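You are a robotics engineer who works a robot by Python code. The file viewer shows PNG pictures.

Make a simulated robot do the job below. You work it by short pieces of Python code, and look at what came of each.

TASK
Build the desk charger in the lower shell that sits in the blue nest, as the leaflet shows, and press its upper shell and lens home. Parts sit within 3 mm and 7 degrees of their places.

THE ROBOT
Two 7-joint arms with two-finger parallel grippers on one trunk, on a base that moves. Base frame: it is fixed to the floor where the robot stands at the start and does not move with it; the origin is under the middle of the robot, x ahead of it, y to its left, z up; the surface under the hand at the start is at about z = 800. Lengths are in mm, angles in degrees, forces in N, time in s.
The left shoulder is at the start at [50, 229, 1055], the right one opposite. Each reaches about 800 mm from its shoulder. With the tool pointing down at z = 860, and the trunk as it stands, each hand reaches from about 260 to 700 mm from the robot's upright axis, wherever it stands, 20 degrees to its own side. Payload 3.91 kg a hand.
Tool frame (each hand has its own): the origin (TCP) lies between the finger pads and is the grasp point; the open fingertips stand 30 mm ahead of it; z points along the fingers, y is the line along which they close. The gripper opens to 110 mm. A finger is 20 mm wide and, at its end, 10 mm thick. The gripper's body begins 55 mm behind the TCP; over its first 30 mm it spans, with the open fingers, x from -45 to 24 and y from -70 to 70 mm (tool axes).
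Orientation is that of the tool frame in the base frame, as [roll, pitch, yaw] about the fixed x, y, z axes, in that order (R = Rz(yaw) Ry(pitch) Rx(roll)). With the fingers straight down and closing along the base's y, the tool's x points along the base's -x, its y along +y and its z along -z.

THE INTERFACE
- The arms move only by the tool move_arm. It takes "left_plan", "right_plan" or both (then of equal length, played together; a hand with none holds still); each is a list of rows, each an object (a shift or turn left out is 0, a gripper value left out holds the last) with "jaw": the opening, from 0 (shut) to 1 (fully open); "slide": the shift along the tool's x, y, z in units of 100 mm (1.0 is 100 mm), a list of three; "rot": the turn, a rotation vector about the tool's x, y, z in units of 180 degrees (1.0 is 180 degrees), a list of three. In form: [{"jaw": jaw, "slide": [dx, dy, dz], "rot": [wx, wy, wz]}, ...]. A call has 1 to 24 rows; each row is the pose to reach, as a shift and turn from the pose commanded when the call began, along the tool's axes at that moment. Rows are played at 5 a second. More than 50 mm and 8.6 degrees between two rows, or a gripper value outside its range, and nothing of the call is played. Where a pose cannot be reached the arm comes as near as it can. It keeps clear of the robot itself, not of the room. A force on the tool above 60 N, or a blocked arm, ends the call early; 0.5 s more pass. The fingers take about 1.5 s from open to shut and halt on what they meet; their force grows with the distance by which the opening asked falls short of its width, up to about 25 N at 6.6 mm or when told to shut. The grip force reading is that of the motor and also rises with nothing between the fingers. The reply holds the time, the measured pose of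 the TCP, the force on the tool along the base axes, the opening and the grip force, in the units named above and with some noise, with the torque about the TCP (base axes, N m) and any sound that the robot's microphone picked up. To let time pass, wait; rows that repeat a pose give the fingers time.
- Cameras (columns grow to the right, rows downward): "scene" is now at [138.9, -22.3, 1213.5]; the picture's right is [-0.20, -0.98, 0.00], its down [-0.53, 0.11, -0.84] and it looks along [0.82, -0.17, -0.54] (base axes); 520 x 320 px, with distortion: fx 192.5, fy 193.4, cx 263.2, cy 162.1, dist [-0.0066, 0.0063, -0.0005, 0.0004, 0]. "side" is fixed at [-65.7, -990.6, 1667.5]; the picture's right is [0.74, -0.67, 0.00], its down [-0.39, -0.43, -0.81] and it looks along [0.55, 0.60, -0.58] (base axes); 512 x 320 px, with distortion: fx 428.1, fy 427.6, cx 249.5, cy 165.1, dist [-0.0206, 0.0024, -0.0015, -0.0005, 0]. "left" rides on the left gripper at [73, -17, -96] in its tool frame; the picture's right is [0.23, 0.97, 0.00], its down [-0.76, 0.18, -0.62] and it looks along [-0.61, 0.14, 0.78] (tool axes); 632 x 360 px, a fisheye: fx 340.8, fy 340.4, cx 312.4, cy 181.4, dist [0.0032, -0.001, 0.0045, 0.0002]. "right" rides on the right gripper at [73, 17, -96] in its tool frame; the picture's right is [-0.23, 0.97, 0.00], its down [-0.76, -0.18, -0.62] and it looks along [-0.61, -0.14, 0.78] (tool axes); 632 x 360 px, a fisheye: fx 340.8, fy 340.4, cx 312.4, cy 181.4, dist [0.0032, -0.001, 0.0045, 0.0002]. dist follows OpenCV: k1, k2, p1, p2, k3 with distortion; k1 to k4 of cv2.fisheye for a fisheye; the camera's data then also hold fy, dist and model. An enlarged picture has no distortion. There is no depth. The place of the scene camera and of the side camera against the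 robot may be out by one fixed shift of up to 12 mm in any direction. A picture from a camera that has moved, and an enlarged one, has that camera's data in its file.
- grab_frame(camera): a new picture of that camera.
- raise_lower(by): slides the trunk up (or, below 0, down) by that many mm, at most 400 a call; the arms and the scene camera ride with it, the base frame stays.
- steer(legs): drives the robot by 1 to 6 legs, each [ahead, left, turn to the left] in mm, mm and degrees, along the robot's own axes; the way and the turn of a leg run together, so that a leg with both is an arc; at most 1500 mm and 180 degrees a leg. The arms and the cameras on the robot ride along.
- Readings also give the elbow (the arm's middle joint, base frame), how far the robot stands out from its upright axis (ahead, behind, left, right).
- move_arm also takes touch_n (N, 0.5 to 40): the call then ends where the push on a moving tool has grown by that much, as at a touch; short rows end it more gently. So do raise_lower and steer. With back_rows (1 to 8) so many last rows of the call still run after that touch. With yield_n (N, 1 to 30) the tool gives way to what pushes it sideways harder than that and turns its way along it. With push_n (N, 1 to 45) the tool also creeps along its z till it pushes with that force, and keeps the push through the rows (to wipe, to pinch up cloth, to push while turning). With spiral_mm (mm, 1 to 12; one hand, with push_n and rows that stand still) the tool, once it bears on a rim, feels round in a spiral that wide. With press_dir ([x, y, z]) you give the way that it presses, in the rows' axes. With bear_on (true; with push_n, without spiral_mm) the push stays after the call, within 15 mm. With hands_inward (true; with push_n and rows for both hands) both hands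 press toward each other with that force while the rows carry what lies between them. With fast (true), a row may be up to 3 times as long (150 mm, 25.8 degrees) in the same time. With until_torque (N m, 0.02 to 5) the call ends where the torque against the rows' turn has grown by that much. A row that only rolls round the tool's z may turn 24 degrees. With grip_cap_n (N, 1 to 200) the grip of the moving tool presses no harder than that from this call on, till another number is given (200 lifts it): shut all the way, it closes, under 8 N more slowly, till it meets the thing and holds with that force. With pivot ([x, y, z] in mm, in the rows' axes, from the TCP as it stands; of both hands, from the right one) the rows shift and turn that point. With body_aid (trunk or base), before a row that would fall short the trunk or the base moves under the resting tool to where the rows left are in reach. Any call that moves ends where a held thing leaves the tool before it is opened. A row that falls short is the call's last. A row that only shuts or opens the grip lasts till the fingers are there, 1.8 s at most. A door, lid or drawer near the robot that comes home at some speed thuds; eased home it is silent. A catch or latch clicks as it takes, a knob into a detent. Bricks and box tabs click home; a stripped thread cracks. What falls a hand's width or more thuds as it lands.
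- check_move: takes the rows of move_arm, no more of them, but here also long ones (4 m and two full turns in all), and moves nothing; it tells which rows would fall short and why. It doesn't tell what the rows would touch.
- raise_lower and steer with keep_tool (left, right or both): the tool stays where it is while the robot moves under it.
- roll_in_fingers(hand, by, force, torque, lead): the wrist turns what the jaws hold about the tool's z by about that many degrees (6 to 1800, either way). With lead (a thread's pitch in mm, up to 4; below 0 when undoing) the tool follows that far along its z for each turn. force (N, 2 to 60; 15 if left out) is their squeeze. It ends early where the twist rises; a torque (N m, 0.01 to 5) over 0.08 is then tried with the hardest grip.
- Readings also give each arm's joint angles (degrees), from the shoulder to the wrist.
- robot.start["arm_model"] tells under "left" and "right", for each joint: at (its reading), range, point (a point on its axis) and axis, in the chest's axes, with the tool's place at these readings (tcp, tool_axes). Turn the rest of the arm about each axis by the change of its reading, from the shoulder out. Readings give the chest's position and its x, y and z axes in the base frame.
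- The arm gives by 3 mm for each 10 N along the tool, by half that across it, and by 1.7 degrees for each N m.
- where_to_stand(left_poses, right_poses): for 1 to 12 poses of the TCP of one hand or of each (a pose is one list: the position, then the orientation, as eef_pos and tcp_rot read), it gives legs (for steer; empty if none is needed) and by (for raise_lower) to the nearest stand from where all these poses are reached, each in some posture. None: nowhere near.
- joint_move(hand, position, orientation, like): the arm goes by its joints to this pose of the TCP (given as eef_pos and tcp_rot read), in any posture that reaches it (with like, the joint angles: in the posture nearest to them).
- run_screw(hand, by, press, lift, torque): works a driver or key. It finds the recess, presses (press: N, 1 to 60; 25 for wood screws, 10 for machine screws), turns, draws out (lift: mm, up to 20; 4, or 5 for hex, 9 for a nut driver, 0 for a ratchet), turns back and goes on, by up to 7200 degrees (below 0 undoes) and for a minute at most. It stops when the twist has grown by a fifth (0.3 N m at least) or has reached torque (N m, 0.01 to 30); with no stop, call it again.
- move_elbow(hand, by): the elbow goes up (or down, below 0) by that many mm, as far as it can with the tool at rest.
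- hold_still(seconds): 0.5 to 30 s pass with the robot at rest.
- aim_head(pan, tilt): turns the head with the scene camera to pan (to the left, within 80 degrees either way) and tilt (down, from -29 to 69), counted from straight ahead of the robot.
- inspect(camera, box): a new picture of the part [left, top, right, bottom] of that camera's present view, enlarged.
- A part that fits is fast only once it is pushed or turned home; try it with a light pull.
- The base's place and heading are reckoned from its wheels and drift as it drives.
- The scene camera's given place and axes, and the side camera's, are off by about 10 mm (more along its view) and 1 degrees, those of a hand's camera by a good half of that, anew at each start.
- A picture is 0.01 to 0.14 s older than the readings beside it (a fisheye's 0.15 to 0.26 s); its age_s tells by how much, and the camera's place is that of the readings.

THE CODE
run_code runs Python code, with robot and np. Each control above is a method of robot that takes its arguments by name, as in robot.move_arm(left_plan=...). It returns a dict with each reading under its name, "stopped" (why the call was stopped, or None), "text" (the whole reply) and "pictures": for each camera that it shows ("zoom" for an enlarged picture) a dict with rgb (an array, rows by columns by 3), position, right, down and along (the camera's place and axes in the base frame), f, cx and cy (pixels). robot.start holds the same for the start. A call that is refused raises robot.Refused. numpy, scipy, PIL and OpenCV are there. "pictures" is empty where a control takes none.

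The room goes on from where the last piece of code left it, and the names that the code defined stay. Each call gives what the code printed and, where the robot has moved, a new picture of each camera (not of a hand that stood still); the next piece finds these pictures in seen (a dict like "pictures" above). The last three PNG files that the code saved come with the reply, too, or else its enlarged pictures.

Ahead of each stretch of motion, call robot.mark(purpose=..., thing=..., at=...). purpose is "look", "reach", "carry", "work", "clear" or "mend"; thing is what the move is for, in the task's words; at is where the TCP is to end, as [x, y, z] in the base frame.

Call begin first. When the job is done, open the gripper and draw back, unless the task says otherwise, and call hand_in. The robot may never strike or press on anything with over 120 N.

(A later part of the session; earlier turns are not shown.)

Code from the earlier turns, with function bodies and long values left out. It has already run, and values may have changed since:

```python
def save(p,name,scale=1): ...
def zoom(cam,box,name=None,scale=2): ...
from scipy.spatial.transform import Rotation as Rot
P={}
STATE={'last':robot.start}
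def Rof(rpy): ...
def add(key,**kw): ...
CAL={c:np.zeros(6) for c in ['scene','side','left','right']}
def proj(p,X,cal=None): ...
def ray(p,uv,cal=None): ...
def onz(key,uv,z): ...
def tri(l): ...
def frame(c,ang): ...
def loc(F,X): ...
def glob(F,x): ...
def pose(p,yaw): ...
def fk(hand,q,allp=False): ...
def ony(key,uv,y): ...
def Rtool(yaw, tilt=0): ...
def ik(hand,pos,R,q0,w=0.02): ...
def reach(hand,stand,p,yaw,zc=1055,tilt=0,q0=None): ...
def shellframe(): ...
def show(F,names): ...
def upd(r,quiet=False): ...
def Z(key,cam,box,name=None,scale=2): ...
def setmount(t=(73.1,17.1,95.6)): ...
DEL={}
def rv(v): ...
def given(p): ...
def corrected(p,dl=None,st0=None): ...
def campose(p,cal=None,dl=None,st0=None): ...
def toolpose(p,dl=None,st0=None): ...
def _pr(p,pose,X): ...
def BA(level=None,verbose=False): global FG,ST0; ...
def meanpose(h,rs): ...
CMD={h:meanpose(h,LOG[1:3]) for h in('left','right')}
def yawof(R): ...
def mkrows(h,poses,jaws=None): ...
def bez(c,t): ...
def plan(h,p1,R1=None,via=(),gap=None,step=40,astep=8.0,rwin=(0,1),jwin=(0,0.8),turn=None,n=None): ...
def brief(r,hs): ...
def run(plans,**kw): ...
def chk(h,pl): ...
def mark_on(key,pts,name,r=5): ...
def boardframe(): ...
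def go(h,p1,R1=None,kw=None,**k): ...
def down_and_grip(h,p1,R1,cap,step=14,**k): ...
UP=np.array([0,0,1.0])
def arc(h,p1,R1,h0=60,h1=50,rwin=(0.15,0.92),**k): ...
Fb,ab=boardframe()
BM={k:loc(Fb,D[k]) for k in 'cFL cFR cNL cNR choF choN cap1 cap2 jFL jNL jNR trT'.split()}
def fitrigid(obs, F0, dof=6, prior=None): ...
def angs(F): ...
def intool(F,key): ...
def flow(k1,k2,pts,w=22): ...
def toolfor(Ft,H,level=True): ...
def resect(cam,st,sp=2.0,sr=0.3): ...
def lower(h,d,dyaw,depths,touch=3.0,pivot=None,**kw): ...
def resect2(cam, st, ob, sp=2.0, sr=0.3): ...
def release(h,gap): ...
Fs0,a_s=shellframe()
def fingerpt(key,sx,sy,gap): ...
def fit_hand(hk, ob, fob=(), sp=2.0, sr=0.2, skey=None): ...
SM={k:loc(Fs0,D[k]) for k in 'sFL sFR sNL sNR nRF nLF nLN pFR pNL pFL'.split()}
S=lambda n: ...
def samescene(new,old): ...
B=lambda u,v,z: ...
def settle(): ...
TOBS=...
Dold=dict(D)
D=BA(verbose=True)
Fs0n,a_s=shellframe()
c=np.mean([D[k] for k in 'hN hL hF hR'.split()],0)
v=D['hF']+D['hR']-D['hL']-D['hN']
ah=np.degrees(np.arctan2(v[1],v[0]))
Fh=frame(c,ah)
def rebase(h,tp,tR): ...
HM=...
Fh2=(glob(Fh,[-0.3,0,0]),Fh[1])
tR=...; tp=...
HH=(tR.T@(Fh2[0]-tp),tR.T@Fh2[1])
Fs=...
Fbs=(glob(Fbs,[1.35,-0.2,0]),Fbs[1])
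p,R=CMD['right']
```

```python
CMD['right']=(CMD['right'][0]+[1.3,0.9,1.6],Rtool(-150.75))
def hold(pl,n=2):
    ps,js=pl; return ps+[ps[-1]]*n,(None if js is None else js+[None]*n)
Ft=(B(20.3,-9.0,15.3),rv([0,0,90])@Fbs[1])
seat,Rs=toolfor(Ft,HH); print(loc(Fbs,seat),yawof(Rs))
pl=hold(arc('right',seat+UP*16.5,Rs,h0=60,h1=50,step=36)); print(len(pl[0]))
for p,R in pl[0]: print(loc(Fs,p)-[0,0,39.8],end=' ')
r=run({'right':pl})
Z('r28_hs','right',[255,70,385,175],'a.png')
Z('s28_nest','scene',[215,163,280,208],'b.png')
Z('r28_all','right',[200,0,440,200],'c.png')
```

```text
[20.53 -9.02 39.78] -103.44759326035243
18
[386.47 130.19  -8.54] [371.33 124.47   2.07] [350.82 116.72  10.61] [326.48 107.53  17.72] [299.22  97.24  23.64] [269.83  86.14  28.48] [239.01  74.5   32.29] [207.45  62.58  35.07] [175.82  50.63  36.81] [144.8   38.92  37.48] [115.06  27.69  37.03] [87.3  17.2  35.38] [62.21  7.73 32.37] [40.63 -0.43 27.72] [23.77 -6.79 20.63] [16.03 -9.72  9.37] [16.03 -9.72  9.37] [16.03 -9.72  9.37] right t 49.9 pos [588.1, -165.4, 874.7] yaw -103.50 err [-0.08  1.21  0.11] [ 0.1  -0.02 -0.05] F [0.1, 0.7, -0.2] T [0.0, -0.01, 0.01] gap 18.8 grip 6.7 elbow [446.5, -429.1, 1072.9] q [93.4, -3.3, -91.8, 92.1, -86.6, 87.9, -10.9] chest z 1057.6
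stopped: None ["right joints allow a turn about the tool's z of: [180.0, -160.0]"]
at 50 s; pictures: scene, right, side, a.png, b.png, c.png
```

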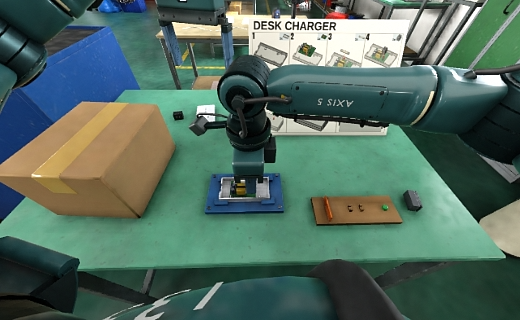

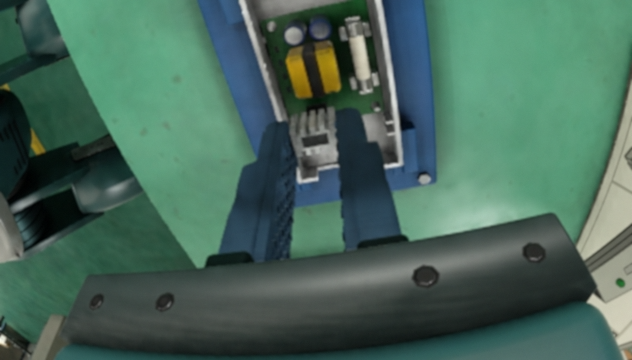

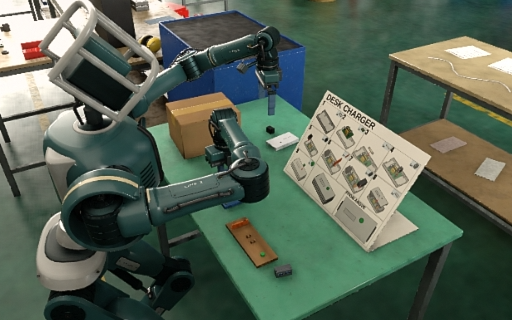

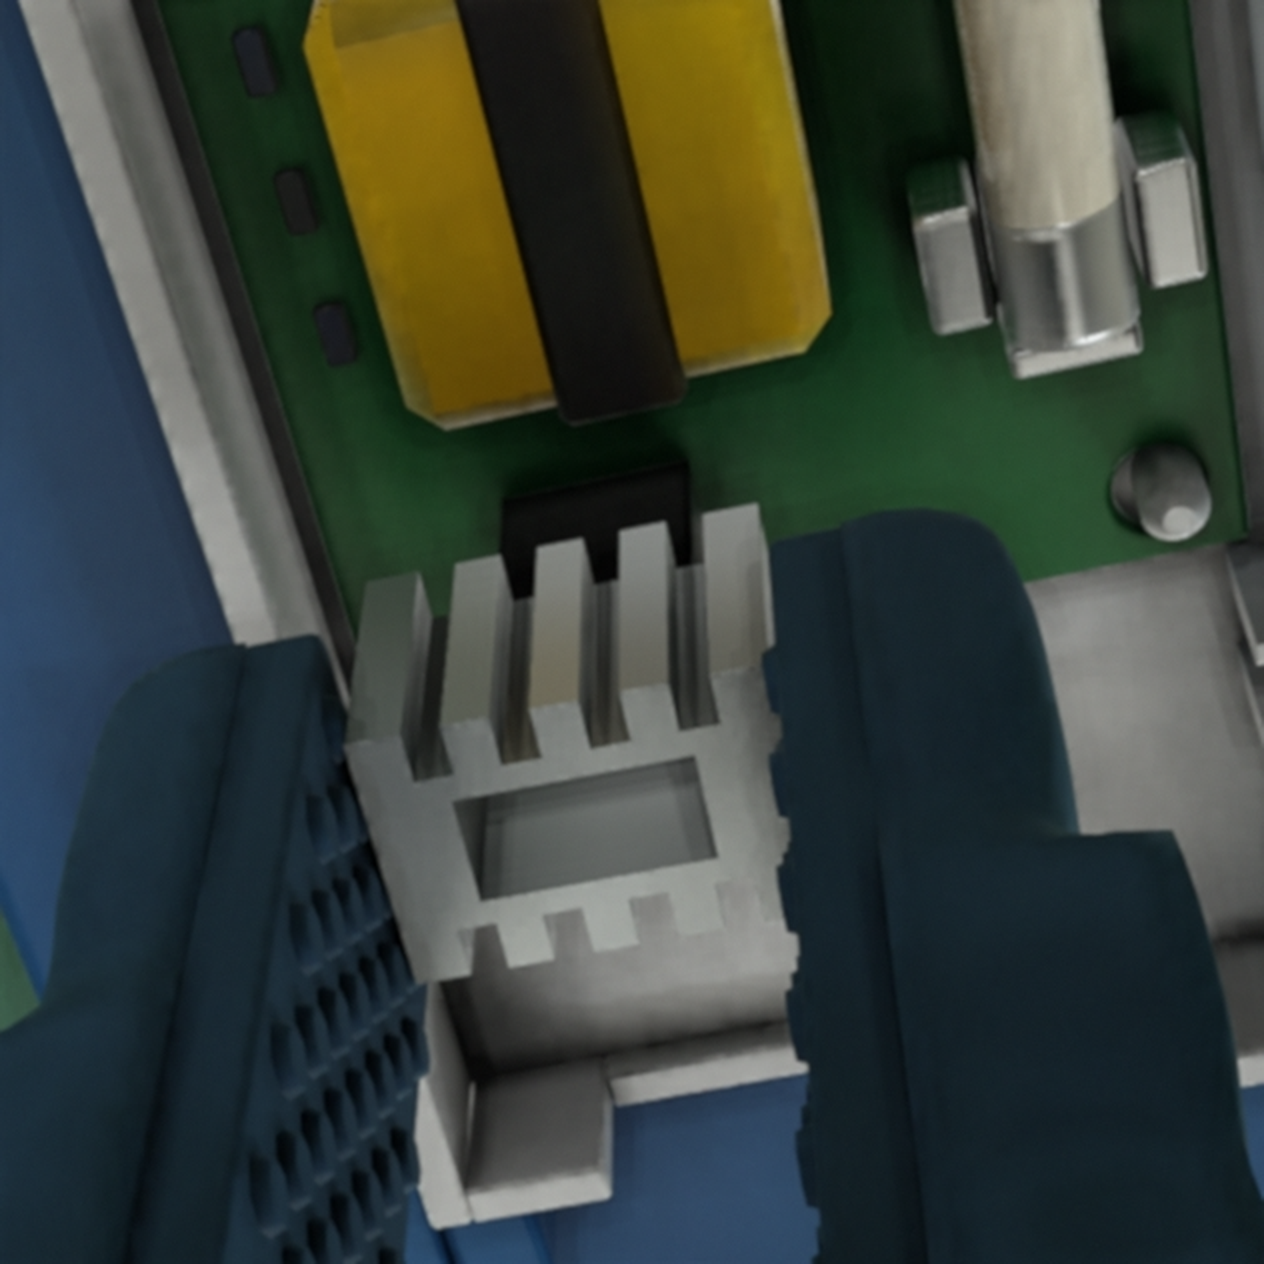

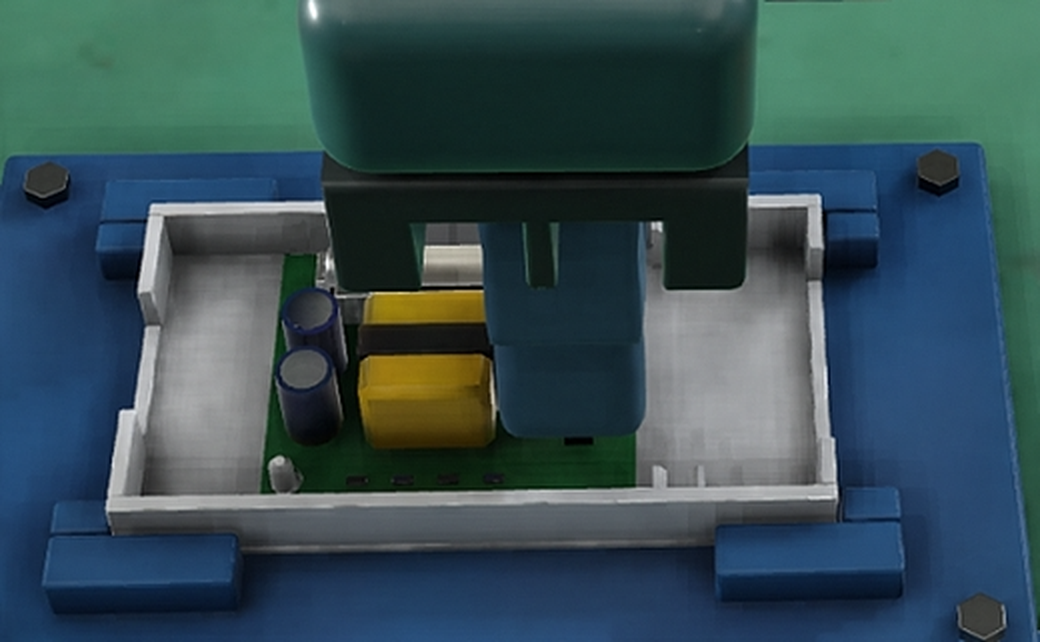

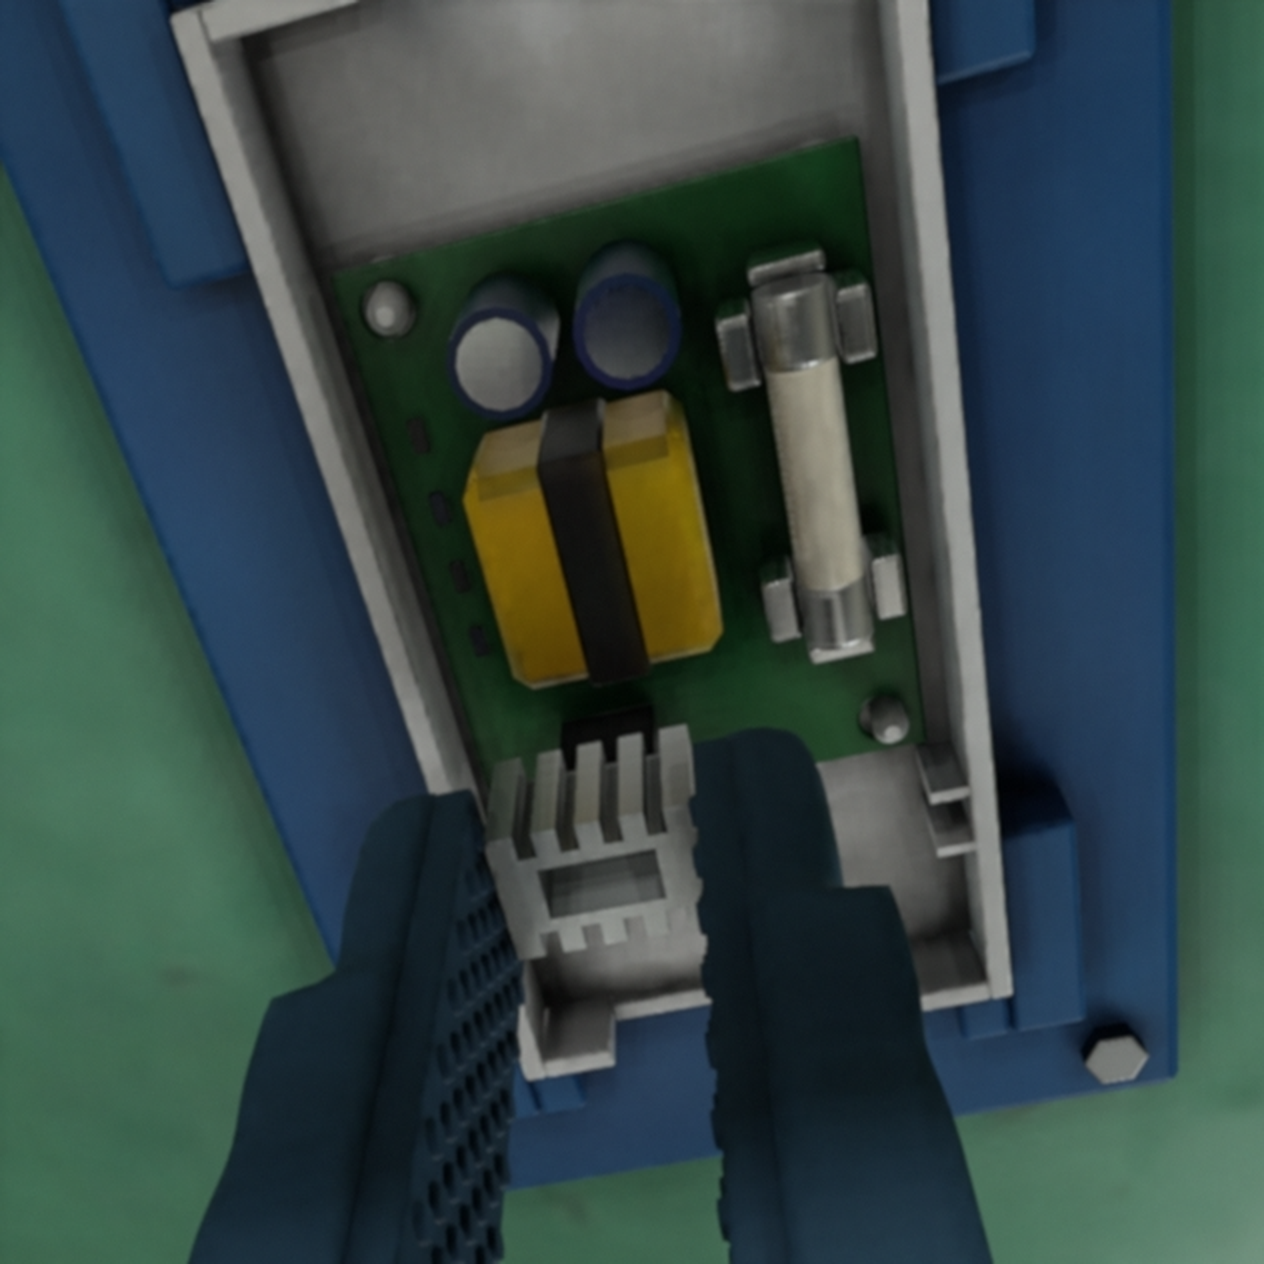

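```python
resect2('scene',28,[('s28_nest',D['bFL'],(47,180)),('s28_nest',D['bFR'],(938,168)),('s28_nest',D['bNR'],(982,613))],0.5,0.05)
Fs=fitrigid([('s28_nest',SM['sFL'],(150,204)),('s28_nest',SM['sFR'],(821,194)),('s28_nest',SM['sNL'],(107,511)),('s28_nest',SM['sNR'],(837,498))],Fs,3); print('shell',loc(Fs0,Fs[0]),angs(Fs))
tp,tR=fit_hand('r28_all',[('r28_all',D['bFR'],(1117,1060)),('r28_all',S('sNL'),(170,17)),('r28_all',S('sFR'),(1012,997)),('r28_all',S('sNR'),(526,1080)),('r28_all',S('pNL'),(385,314)),('r28_all',S('pFR'),(891,732))])
Fbs=fitrigid([('r28_all',BM[n],uv) for n,uv in dict(cNR=(332,272),cNL=(858,135),cap1=(628,333),cap2=(499,364),jNL=(856,321),jNR=(738,351),jFL=(888,587)).items()]+[('s28_nest',BM['cap1'],(312,308)),('s28_nest',BM['cap2'],(306,368))],Fbs,4)
print('board',loc(Fs,Fbs[0]),angs(Fbs))
print('tool in board',loc(Fbs,tp),yawof(tR),'cmd',loc(Fbs,CMD['right'][0]),'hs top centre',loc(Fbs,tp+tR@HH[0]))
print('transistor base',[loc(Fbs,onz('r28_hs',uv,Fbs[0][2])) for uv in [(503,499),(689,461)]],[loc(Fbs,onz('s28_nest',uv,Fbs[0][2])) for uv in [(564,445),(594,445)]])
for x in (-9.66,9.66): print(proj(P['s28_nest'],tp+tR@[x,-18,24]))
print('hs bottom',[loc(Fbs,onz('r28_hs',uv,tp[2]-39.8)) for uv in [(366,582),(758,504)]])
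```

```text
resect scene 28 [-0.34  0.    0.29  0.   -0.01 -0.01] res [-0.5 -0.4  0.5 -1.1  0.1  1.3]
fit res [-0.3 -0.  -0.1  0.3 -1.2 -0.4  1.6 -0.1]
shell [-0.32  0.08  0.  ] [   0.      0.   -103.19]
hand ('right', 28) [-0.52  0.07 -0.74  0.23  0.01  0.14] res [ 1.  -1.3  1.  -1.5 -0.7 -1.   0.5  0.1 -1.4  1.5 -0.3  2.2]
fit res [-1.1  3.7  0.4  1.6 -0.8 -3.   1.3 -2.6 -0.5  2.1  1.6  0.6  1.3  0.3 -2.4  2.1 -2.4  0.5]
board [-4.37 -0.53 -7.31] [   0.      0.   -103.28]
tool in board [20.35 -9.43 56.49] -103.52582681129441 cmd [20.48 -9.21 56.48] hs top centre [20.03 -9.45 32.  ]
transistor base [array([ 18.19, -13.97,   0.  ]), array([18.25, -3.97,  0.  ])] [array([ 17.5 , -13.47,   0.  ]), array([ 22.18, -13.56,   0.  ])]
[639.79 403.39]
[505.29 404.68]
hs bottom [array([ 13.32, -18.95,  16.69]), array([13.48,  0.11, 16.69])]
at 50 s; pictures: none, as the robot has not moved
```

```python
rebase('right',tp,tR)
r=lower('right',Fbs[1]@[0.25,0.45,0],0.2,[1.2,2.6,4,5.5,7.5,9.5,11.5,13.2,14.8,16,17,17.8,17.8],touch=3)
print(loc(Fbs,r['right_eef_pos']))
Z('r29_hs','right',[255,70,385,175],'a.png')
Z('s29_nest','scene',[215,163,280,208],'b.png')
```

```text
right t 53.0 pos [589.4, -166.9, 858.4] yaw -103.00 err [0. 0. 0.] [ 0.1  -0.02  0.33] F [0.7, -0.6, 0.6] T [-0.01, 0.04, -0.03] gap 18.8 grip 6.9 elbow [448.0, -429.7, 1067.6] q [91.9, -3.2, -93.3, 92.0, -88.1, 86.5, -11.5] chest z 1057.5
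stopped: stopped in row 13 (right hand): the force on the tool changed by as much as was asked; the commanded pose now lies on the row's line, as far along as the tool got ["right joints allow a turn about the tool's z of: [180.0, -160.0]", 'heard: snap', "stopped in row 13 (right hand): the force on the tool changed by as much as was asked; the commanded pose now lies on the row's line, as far along as the tool got"]
[20.48 -7.96 40.28]
at 53 s; pictures: scene, right, side, a.png, b.png
```

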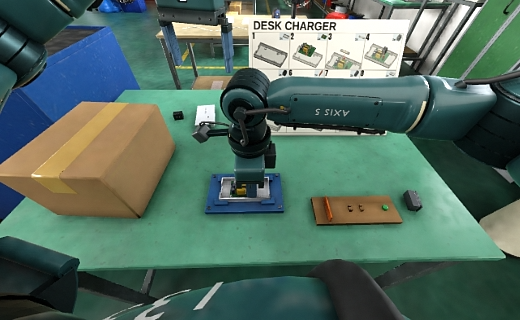

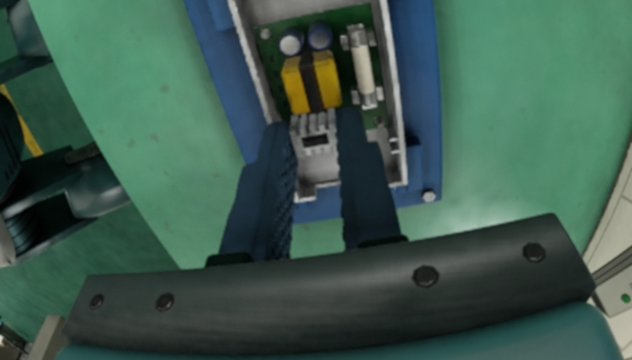

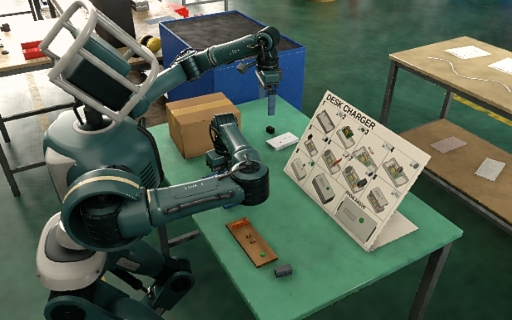

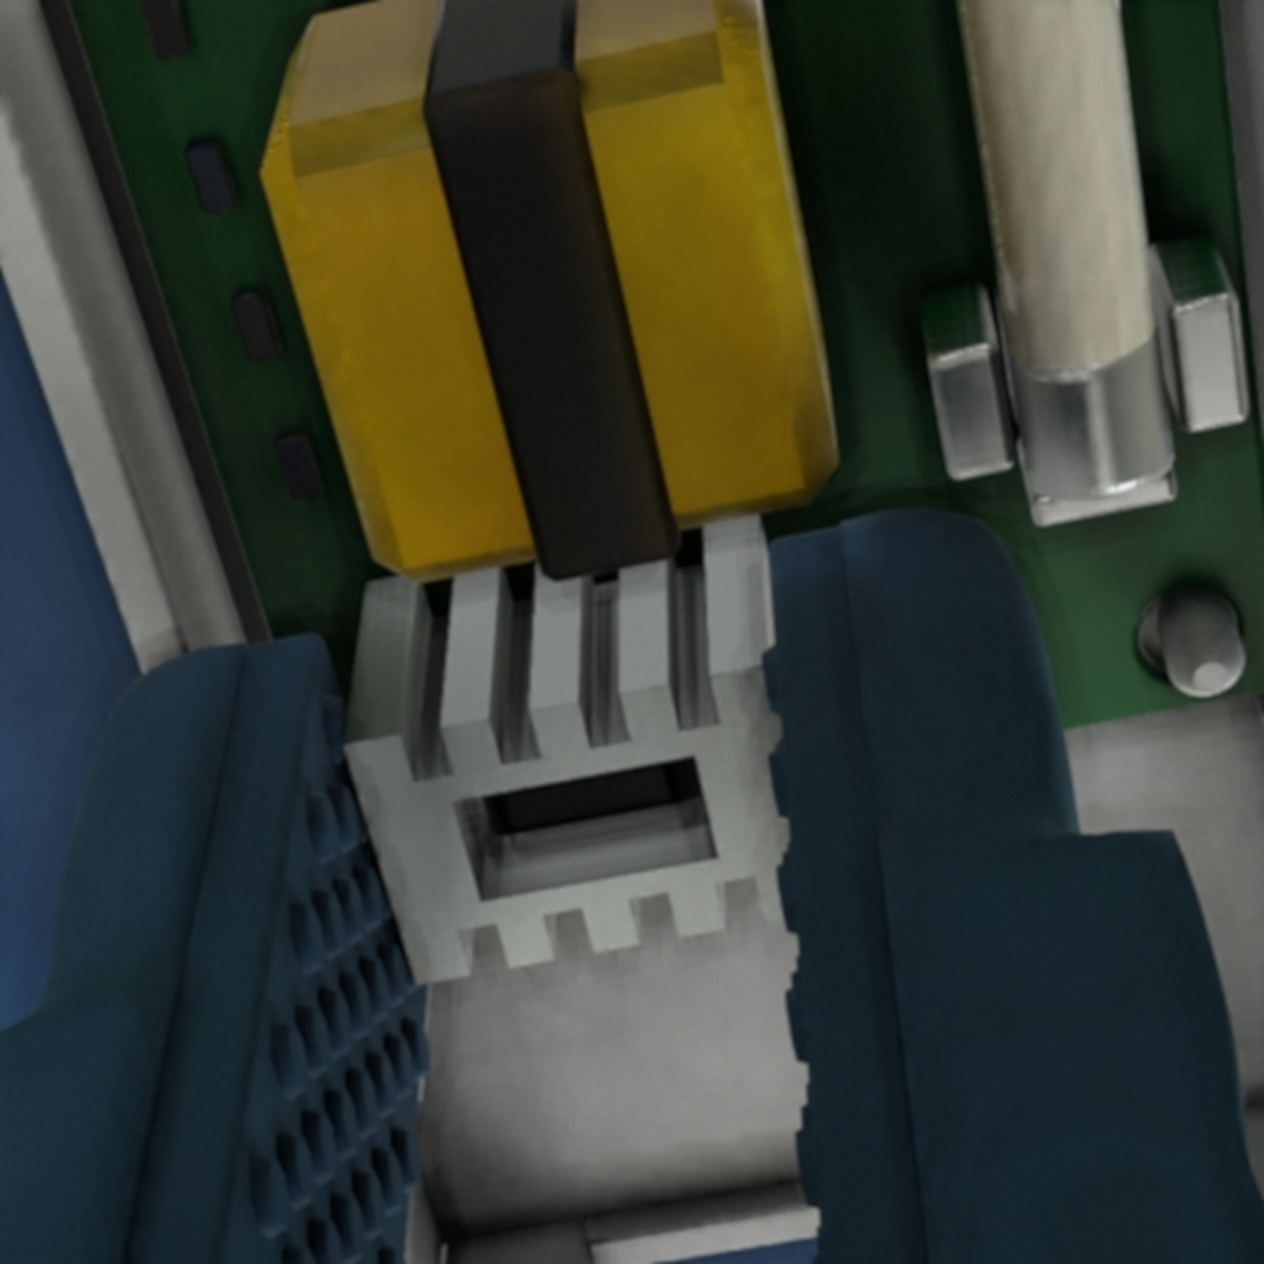

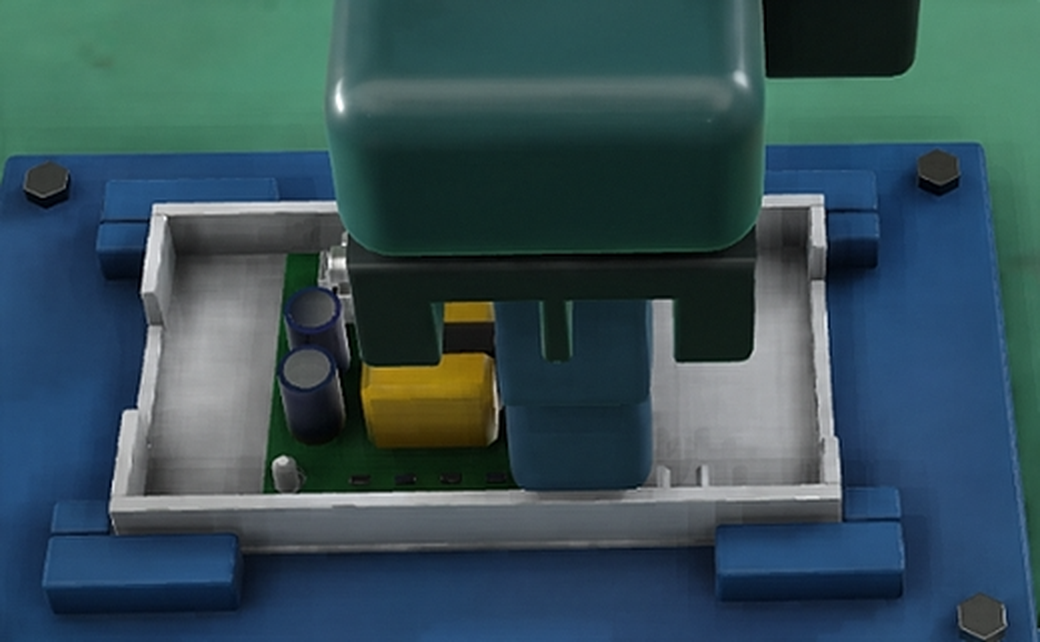

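```python
samescene('s29_nest','s28_nest')
Fs=fitrigid([('s29_nest',SM['sFL'],(153,204)),('s29_nest',SM['sFR'],(823,194)),('s29_nest',SM['sNL'],(110,511)),('s29_nest',SM['sNR'],(840,498))],Fs,3); print('shell',loc(Fs0,Fs[0]),angs(Fs))
Fbs=(glob(Fbs,[0.45,0.1,0]),Fbs[1])
tp,tR=fit_hand('r29_hs',[('r29_hs',S('pFR'),(1210,677)),('r29_hs',glob(Fbs,BM['jFL']),(1208,362)),('r29_hs',glob(Fbs,BM['bdNL'] if 'bdNL' in BM else loc(Fb,Dold['bdNL'])),(572,70)),('r29_hs',glob(Fbs,loc(Fb,Dold['bdNR'])),(428,95))],sp=1.5,sr=0.15)
print('tool in board',loc(Fbs,tp))
ci=np.mean([D[k] for k in 'iNL iNR iFL iFR'.split()],0); v=D['iNL']+D['iNR']-D['iFL']-D['iFR']; w=D['iNL']+D['iFL']-D['iNR']-D['iFR']
ai=np.degrees(np.arctan2(w[1],w[0]))+90; Fi=frame(ci,ai); print('inlet',ci,ai,np.degrees(np.arctan2(v[1],v[0])),[loc(Fi,D[k]) for k in 'iNL iNR iFL iFR iNRb'.split()])
for uv in [(873,707),(1083,664),(877,730),(1081,686),(901,706),(1057,672),(901,725),(1057,690)]: print(loc(Fi,onz('l1_top',uv,ci[2])))
cw=(D['wN']+D['wF'])/2; v=D['wF']-D['wN']; aw=np.degrees(np.arctan2(v[1],v[0])); Fw=frame(cw,aw); print('barrier',cw,aw,np.linalg.norm(v))
print(STATE['last']['left_eef_pos'],STATE['last']['left_tcp_rot'],CMD['left'][0],yawof(CMD['left'][1]),STATE['last']['left_joint angles'])
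```

```text
fit res [-0.7 -0.   0.5  0.2 -1.3 -0.4  1.5 -0.1]
shell [0.14 0.05 0.  ] [   0.      0.   -103.18]
hand ('right', 29) [-1.62  0.45  0.25 -0.15  0.06 -0.47] res [-1.7  0.9  0.1  1.5  1.3 -2.8  0.1  0.6]
tool in board [19.64 -9.01 41.29]
inlet [946.78   4.05 820.78] 178.054990789233 178.68033834913075 [array([  9.5 , -13.99,  -0.01]), array([ 9.41, 14.2 ,  0.  ]), array([ -9.5 , -14.14,  -0.02]), array([-9.41, 13.93,  0.03]), array([  9.04,  13.86, -20.78])]
[ 7.63 14.28  0.  ]
[  7.38 -14.13   0.  ]
[ 3.69 13.75  0.  ]
[  3.86 -14.01   0.  ]
[ 6.82 10.46  0.  ]
[  6.98 -10.66   0.  ]
[ 3.68 10.45  0.  ]
[  4.03 -10.77   0.  ]
barrier [ 512.1  -315.35  823.26] -13.135587430128087 51.83787697001531
[806.7, -112.4, 1038.7] [-180.0, 0.0, 150.3] [ 807.3  -113.35 1037.8 ] -29.599999999999998 [98.8, 41.7, -71.7, 79.5, -87.6, 114.9, -140.6]
at 53 s; pictures: none, as the robot has not moved
```

```python
Z('r29_all','right',[200,0,440,200],'a.png')
```

```text
at 53 s; pictures: a.png
```

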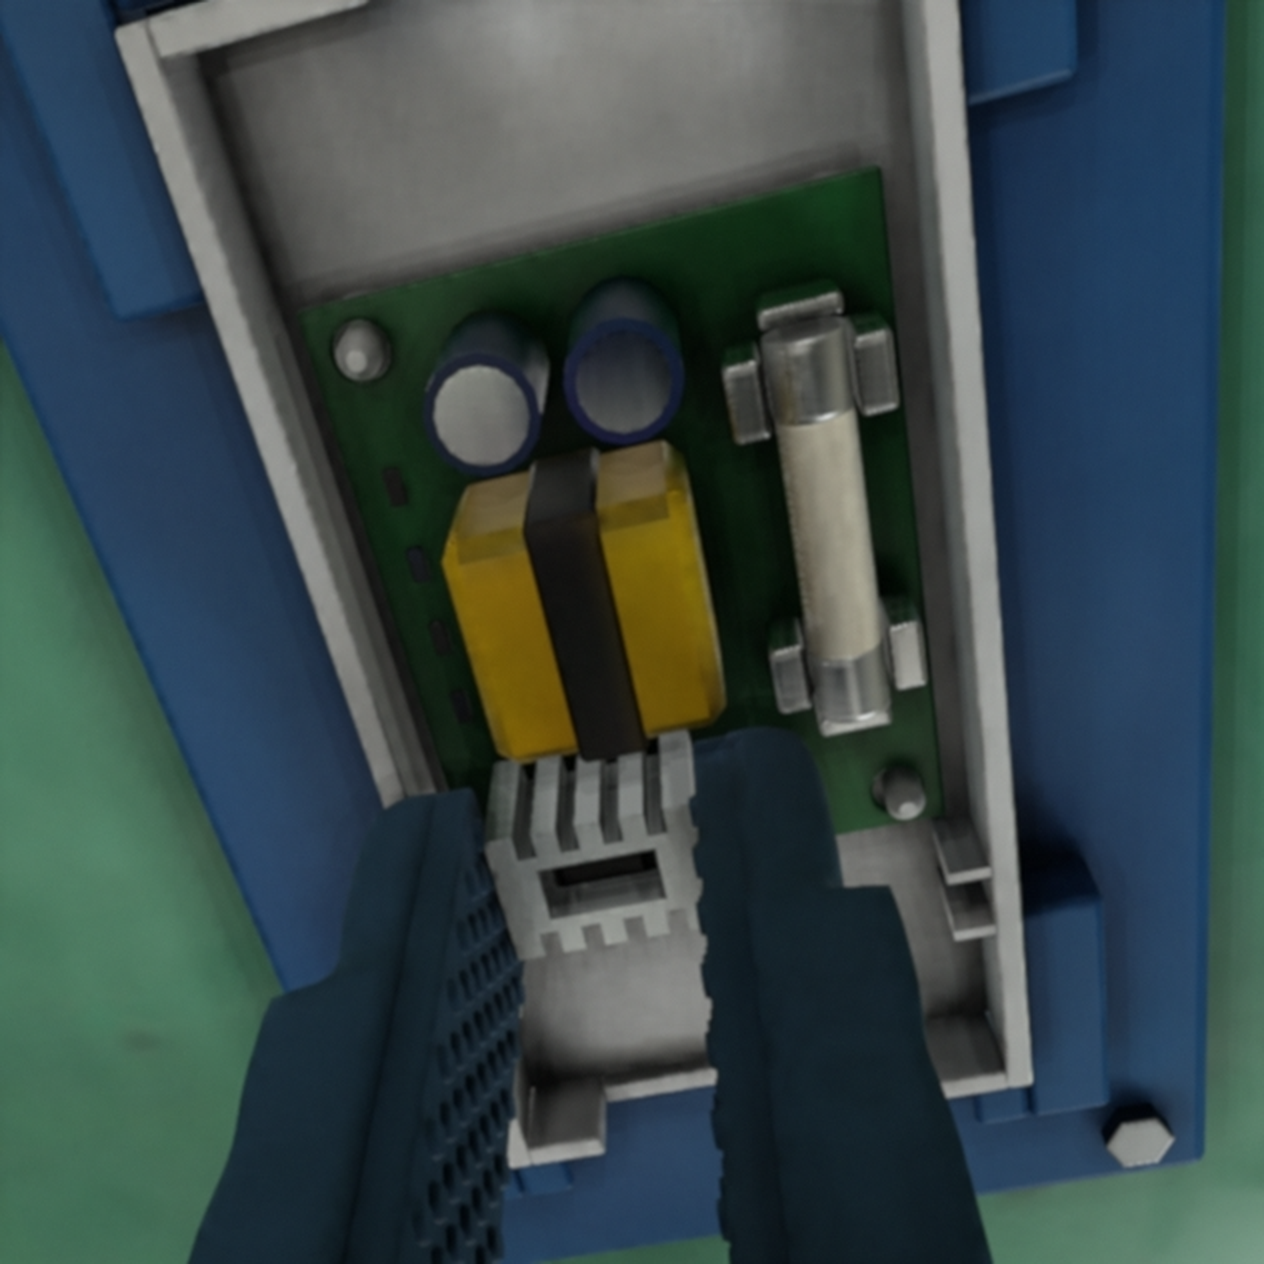

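```python
tp,tR=fit_hand('r29_all',[('r29_all',D['bFR'],(1141,1143)),('r29_all',S('sNL'),(115,31)),('r29_all',S('sFR'),(1032,1084)),('r29_all',S('sNR'),(509,1168)),('r29_all',S('pNL'),(355,361)),('r29_all',S('pFR'),(907,807))])
Fbs=fitrigid([('r29_all',BM[n],uv) for n,uv in dict(cNR=(301,312),cNL=(880,166),cap1=(624,381),cap2=(481,414),jNL=(876,373),jNR=(748,402),jFL=(908,654)).items()]+[('s29_nest',BM['cap1'],(315,307)),('s29_nest',BM['cap2'],(309,367))],Fbs,4)
print('board',loc(Fs,Fbs[0]),angs(Fbs),'tool in board',loc(Fbs,tp),'hs top',loc(Fbs,tp+tR@HH[0]))
ai=178.3; Fi=frame(ci,ai)
gi=glob(Fi,[0,0,30-7.5]); Ri=Rtool(ai); print(gi)
gw=glob(Fw,[0,0,30-7.5]); Rw=Rtool(aw-90); print(gw)
N=17
plL=plan('left',gi+UP*17,Ri,via=[CMD['left'][0]+[90,110,-20],gi+UP*150],gap=40,turn=(ai-yawof(CMD['left'][1])),rwin=(0.0,0.9),jwin=(0.1,0.7),n=N)
for (p,R) in plL[0]: print(p,round(yawof(R)),'cam',p+R@[73,-17,-96])
ch=robot.check_move(left_plan=mkrows('left',*plL)); print(ch['text'])
```

```text
hand ('right', 29) [-1.72 -0.44 -0.41  0.27 -0.04  0.11] res [ 0.9 -2.1  0.7 -1.  -0.6  0.   1.3 -0.1 -1.   0.1 -1.1  3.1]
fit res [-1.6  2.   0.2  1.5  0.4 -0.8  2.9 -0.8 -0.3 -0.9 -0.2 -0.1  0.5  1.6 -2.7  2.4 -2.6  0.7]
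board [-4.4  -0.35 -7.37] [   0.      0.   -103.27] tool in board [20.54 -8.96 40.68] hs top [20.18 -8.96 16.2 ]
[946.78   4.05 843.28]
[ 512.1  -315.35  845.76]
[ 813.25 -106.16 1036.46] -16 cam [ 738.39 -102.36 1132.46]
[ 821.18  -96.81 1034.59] -2 cam [ 747.53 -110.71 1130.59]
[ 830.93  -85.71 1032.13] 11 cam [ 762.61 -116.53 1128.13]
[ 842.34  -73.3  1028.95] 25 cam [ 783.16 -119.3  1124.95]
[ 855.22  -60.04 1024.83] 38 cam [ 808.51 -118.66 1120.83]
[ 869.34  -46.49 1019.36] 52 cam [ 837.71 -114.44 1115.36]
[ 884.34  -33.29 1011.95] 66 cam [ 869.56 -106.77 1107.95]
[ 899.54  -21.29 1001.76] 79 cam [ 902.44  -96.18 1097.76]
[913.79 -11.46 988.06] 93 cam [ 934.2   -83.58 1084.06]
[925.6   -4.51 971.03] 106 cam [ 962.39  -69.81 1067.03]
[934.2   -0.28 952.03] 120 cam [ 985.3   -55.11 1048.03]
[939.87   2.02 932.66] 133 cam [1002.42  -39.27 1028.66]
[943.34   3.19 914.08] 147 cam [1013.84  -22.26 1010.08]
[945.3    3.73 897.04] 161 cam [1019.81   -4.44  993.04]
[946.29   3.96 882.1 ] 174 cam [1020.63   13.52  978.1 ]
[946.69   4.03 869.71] 178 cam [1020.17   18.86  965.71]
[946.78   4.05 860.28] 178 cam [1020.25   18.87  956.28]
left hand would fall short: row 14, 15, 16, 17 (row 14: joint 7 at its end (1 is at the shoulder); short by 8.0 mm and 172.0 degrees; another posture of the arm reaches the last pose; with body_aid the robot looks for a place from which the rows are in reach)
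at 53 s; pictures: scene, side
```

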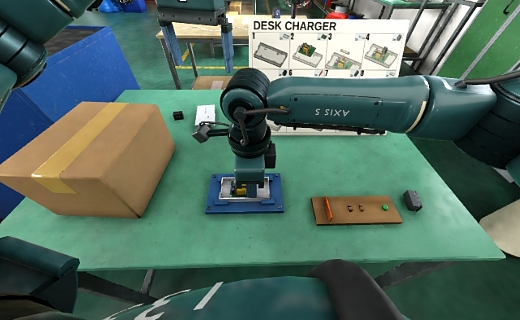

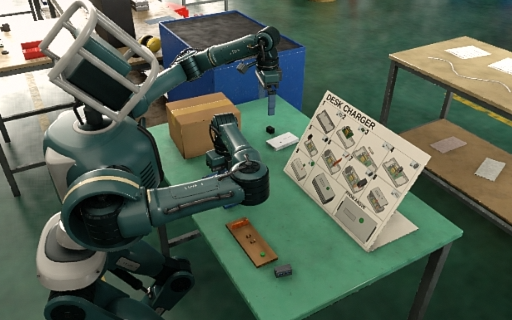

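```python
def mkrows(h,poses,jaws=None):
    p0,R0=CMD[h]; rows=[]; prev=np.zeros(3)
    for i,(p,R) in enumerate(poses):
        w=Rot.from_matrix(R0.T@R).as_rotvec(); n=np.linalg.norm(w)
        if n>1e-6:
            w2=w-w/n*2*np.pi
            if np.linalg.norm(w2-prev)<np.linalg.norm(w-prev): w=w2
        prev=w
        row={'slide':[float(a) for a in R0.T@(np.array(p)-p0)/100],'rot':[float(a) for a in w/np.pi]}
        if jaws is not None and jaws[i] is not None: row['jaw']=float(np.clip(jaws[i],0,1))
        rows.append(row)
    return rows
CMD['left']=(np.array([807.2,-113.1,1038.1]),Rtool(-29.65))
plL=plan('left',gi+UP*17,Ri,via=[CMD['left'][0]+[90,110,-20],gi+UP*150],gap=40,turn=(ai-yawof(CMD['left'][1])),rwin=(0.0,0.9),jwin=(0.1,0.7),n=N)
print(mkrows('left',*plL)[-1]); chk('left',plL)
```

```text
{'slide': [-0.6335041898430667, 1.7085825034685704, 1.778189557710318], 'rot': [0.0, 0.0, -1.1552777777777776], 'jaw': 0.36363636363636365}
every row is in reach
at 53 s; pictures: scene, side
```

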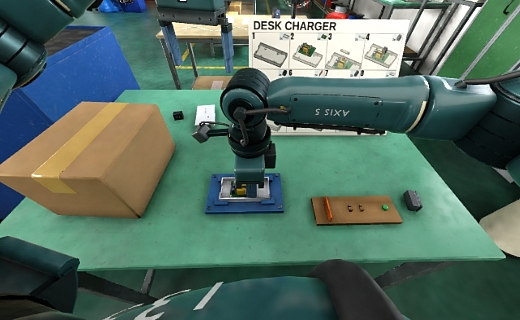

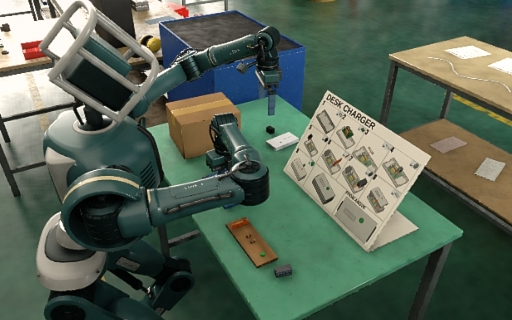

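```python
rebase('right',tp,tR)
robot.mark(purpose='clear',thing='heat sink',at=(CMD['right'][0]+UP*30).tolist())
r=release('right',23.5)
p0=CMD['right'][0]; t1=gw+UP*16
plR=plan('right',t1,Rw,via=[p0+UP*45,p0+UP*65,t1+UP*55],gap=63,jwin=(0.3,0.8),rwin=(0.3,0.8),n=N)
for p,R in plR[0]: print(loc(Fs,p)-[0,0,30],end=' ')
robot.mark(purpose='reach',thing='inlet',at=gi.tolist())
r=run({'left':hold(plL),'right':hold(plR)},fast=True)
Z('l31_in','left',[250,65,390,175],'a.png')
Z('s31_in','scene',[160,92,225,135],'b.png')
Z('d31_in','side',[248,105,306,155],'c.png')
```

```text
right t 53.5 pos [589.4, -166.9, 858.4] yaw -103.00 err [ 0.94  0.29 -0.34] [ 0.1  -0.02  0.12] F [0.2, 0.2, -0.7] T [0.04, -0.02, 0.0] gap 23.8 grip 0.1 elbow [448.0, -429.7, 1067.6] q [91.9, -3.2, -93.3, 92.0, -88.1, 86.5, -11.5] chest z 1057.6
stopped: None ["right joints allow a turn about the tool's z of: [180.0, -160.0]"]
[16.17 -9.36 10.28] [16.69 -9.49 19.44] [ 19.16 -10.11  30.18] [ 26.09 -11.85  40.54] [ 37.64 -14.75  47.77] [ 51.66 -18.26  51.83] [ 66.84 -22.07  53.64] [ 82.55 -26.02  53.79] [ 98.37 -29.99  52.57] [113.91 -33.89  50.16] [128.81 -37.63  46.61] [142.67 -41.11  41.96] [155.04 -44.21  36.18] [165.33 -46.79  29.26] [172.8  -48.67  21.34] [176.81 -49.67  13.2 ] [177.8  -49.92   6.33] left t 57.5 pos [946.1, 3.6, 859.2] yaw 177.90 err [-0.68 -0.45 -1.08] [-0.2   0.11 -0.4 ] F [-0.2, 1.3, 0.2] T [0.03, 0.01, 0.0] gap 39.7 grip 0.0 elbow [691.2, 157.8, 1066.5] q [92.7, 46.8, -98.1, 52.1, -84.5, 86.3, 32.8] chest z 1059.1
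right t 57.5 pos [512.9, -315.1, 861.8] yaw -103.20 err [0.8  0.25 0.04] [ 0.25 -0.26 -0.06] F [-0.6, -0.2, 0.5] T [0.01, -0.01, 0.03] gap 63.4 grip 0.0 elbow [339.7, -564.2, 1061.4] q [91.0, 28.3, -92.5, 117.3, -90.2, 87.5, -17.6] chest z 1059.1
stopped: None ["left joints allow a turn about the tool's z of: [200.0, -140.0]", "right joints allow a turn about the tool's z of: [190.0, -150.0]"]
at 58 s; pictures: scene, right, left, side, a.png, b.png, c.png
```

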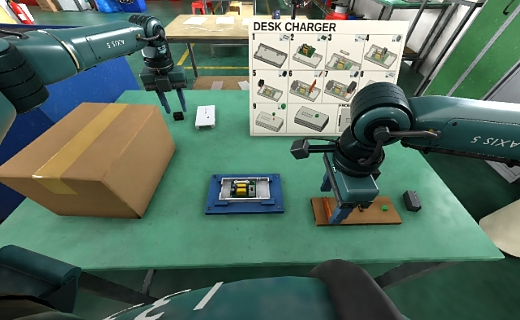

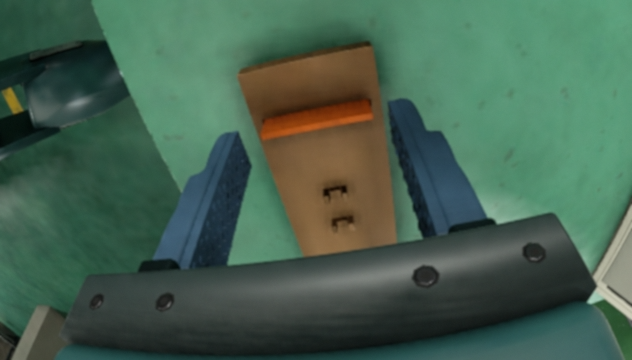

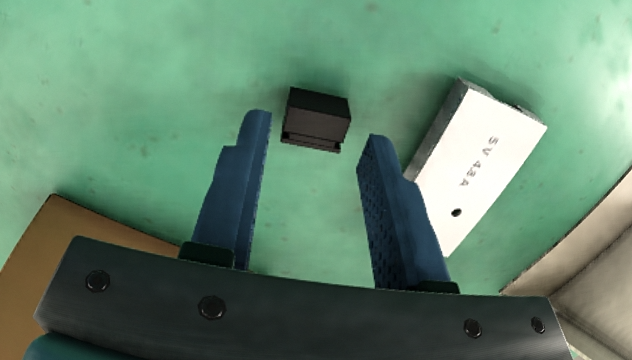

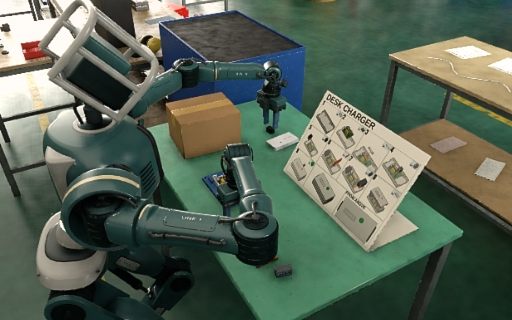

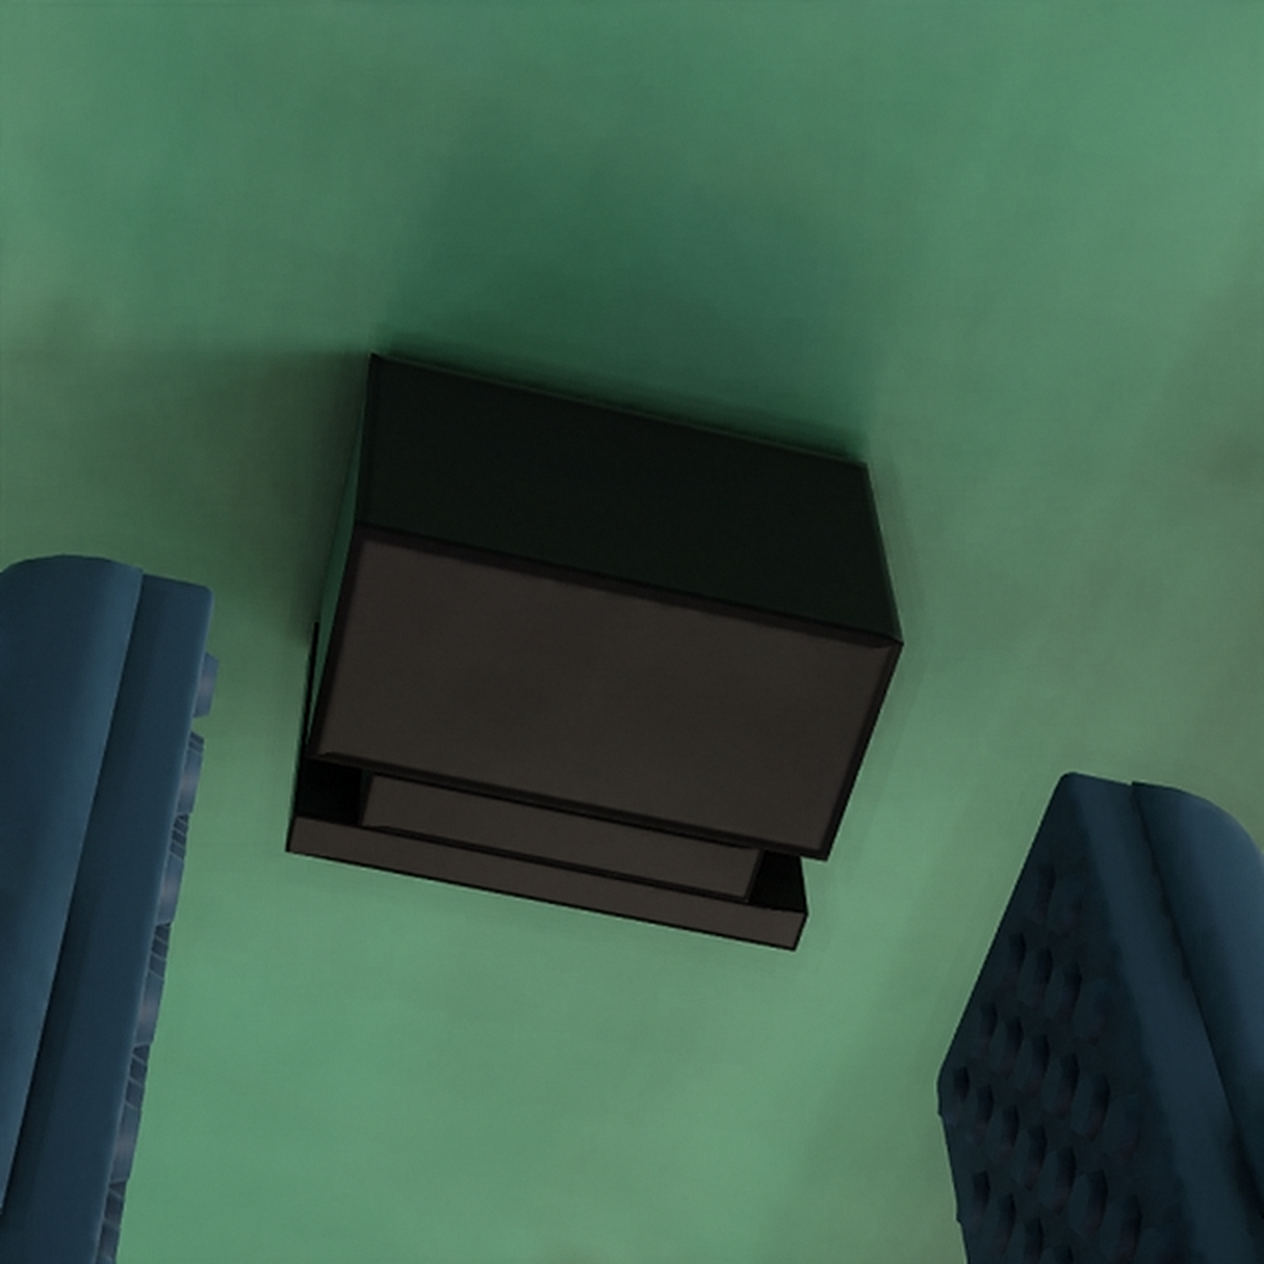

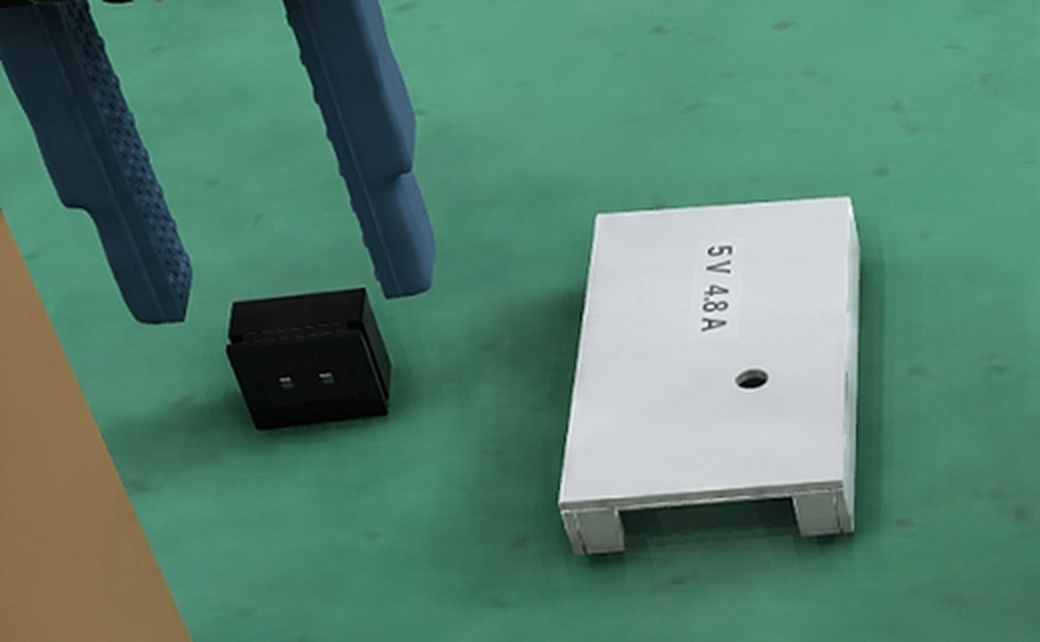

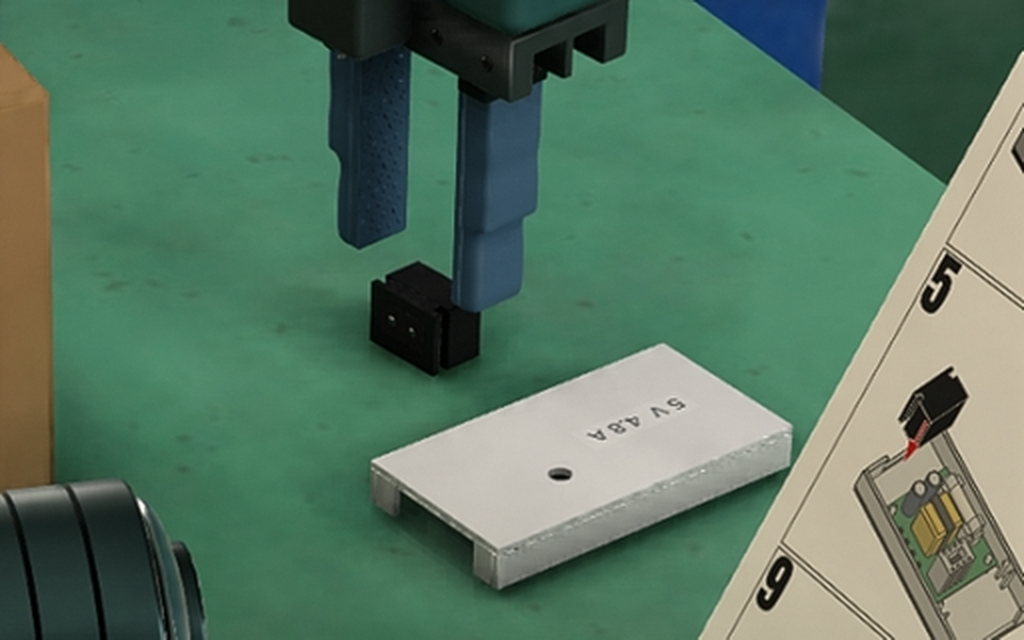

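```python
add('l31_in',iFL=(356,522),iFR=(903,641),iNL=(285,851),iNR=(796,950))
add('s31_in',oFL=(596,215),oFR=(850,197),oNL=(558,503),oNR=(842,481),oH=(752,379),iFL=(232,303),iFR=(365,288),ip1=(286,382),ip2=(326,378))
add('d31_in',oNL=(370,461),oFL=(663,343),oFR=(793,428),oNR=(498,550),oH=(560,474))
TOBS+=[('l31_in','l31_in',1,-1,19.85,(213,588)),('l31_in','l31_in',1,1,19.85,(1065,771)),('l31_in','l31_in',-1,1,19.85,(936,1086)),
 ('s31_in','l31_in',-1,-1,19.85,(185,321)),('s31_in','l31_in',-1,1,19.85,(385,299)),('d31_in','l31_in',-1,-1,19.85,(361,249)),('d31_in','l31_in',1,-1,19.85,(406,230))]
Z('l31_up','left',[400,65,560,265],'a.png')
Z('l31_upe','left',[440,68,555,150],'b.png')
Z('s31_nest','scene',[215,163,280,208],'c.png')
```

```text
at 58 s; pictures: a.png, b.png, c.png
```

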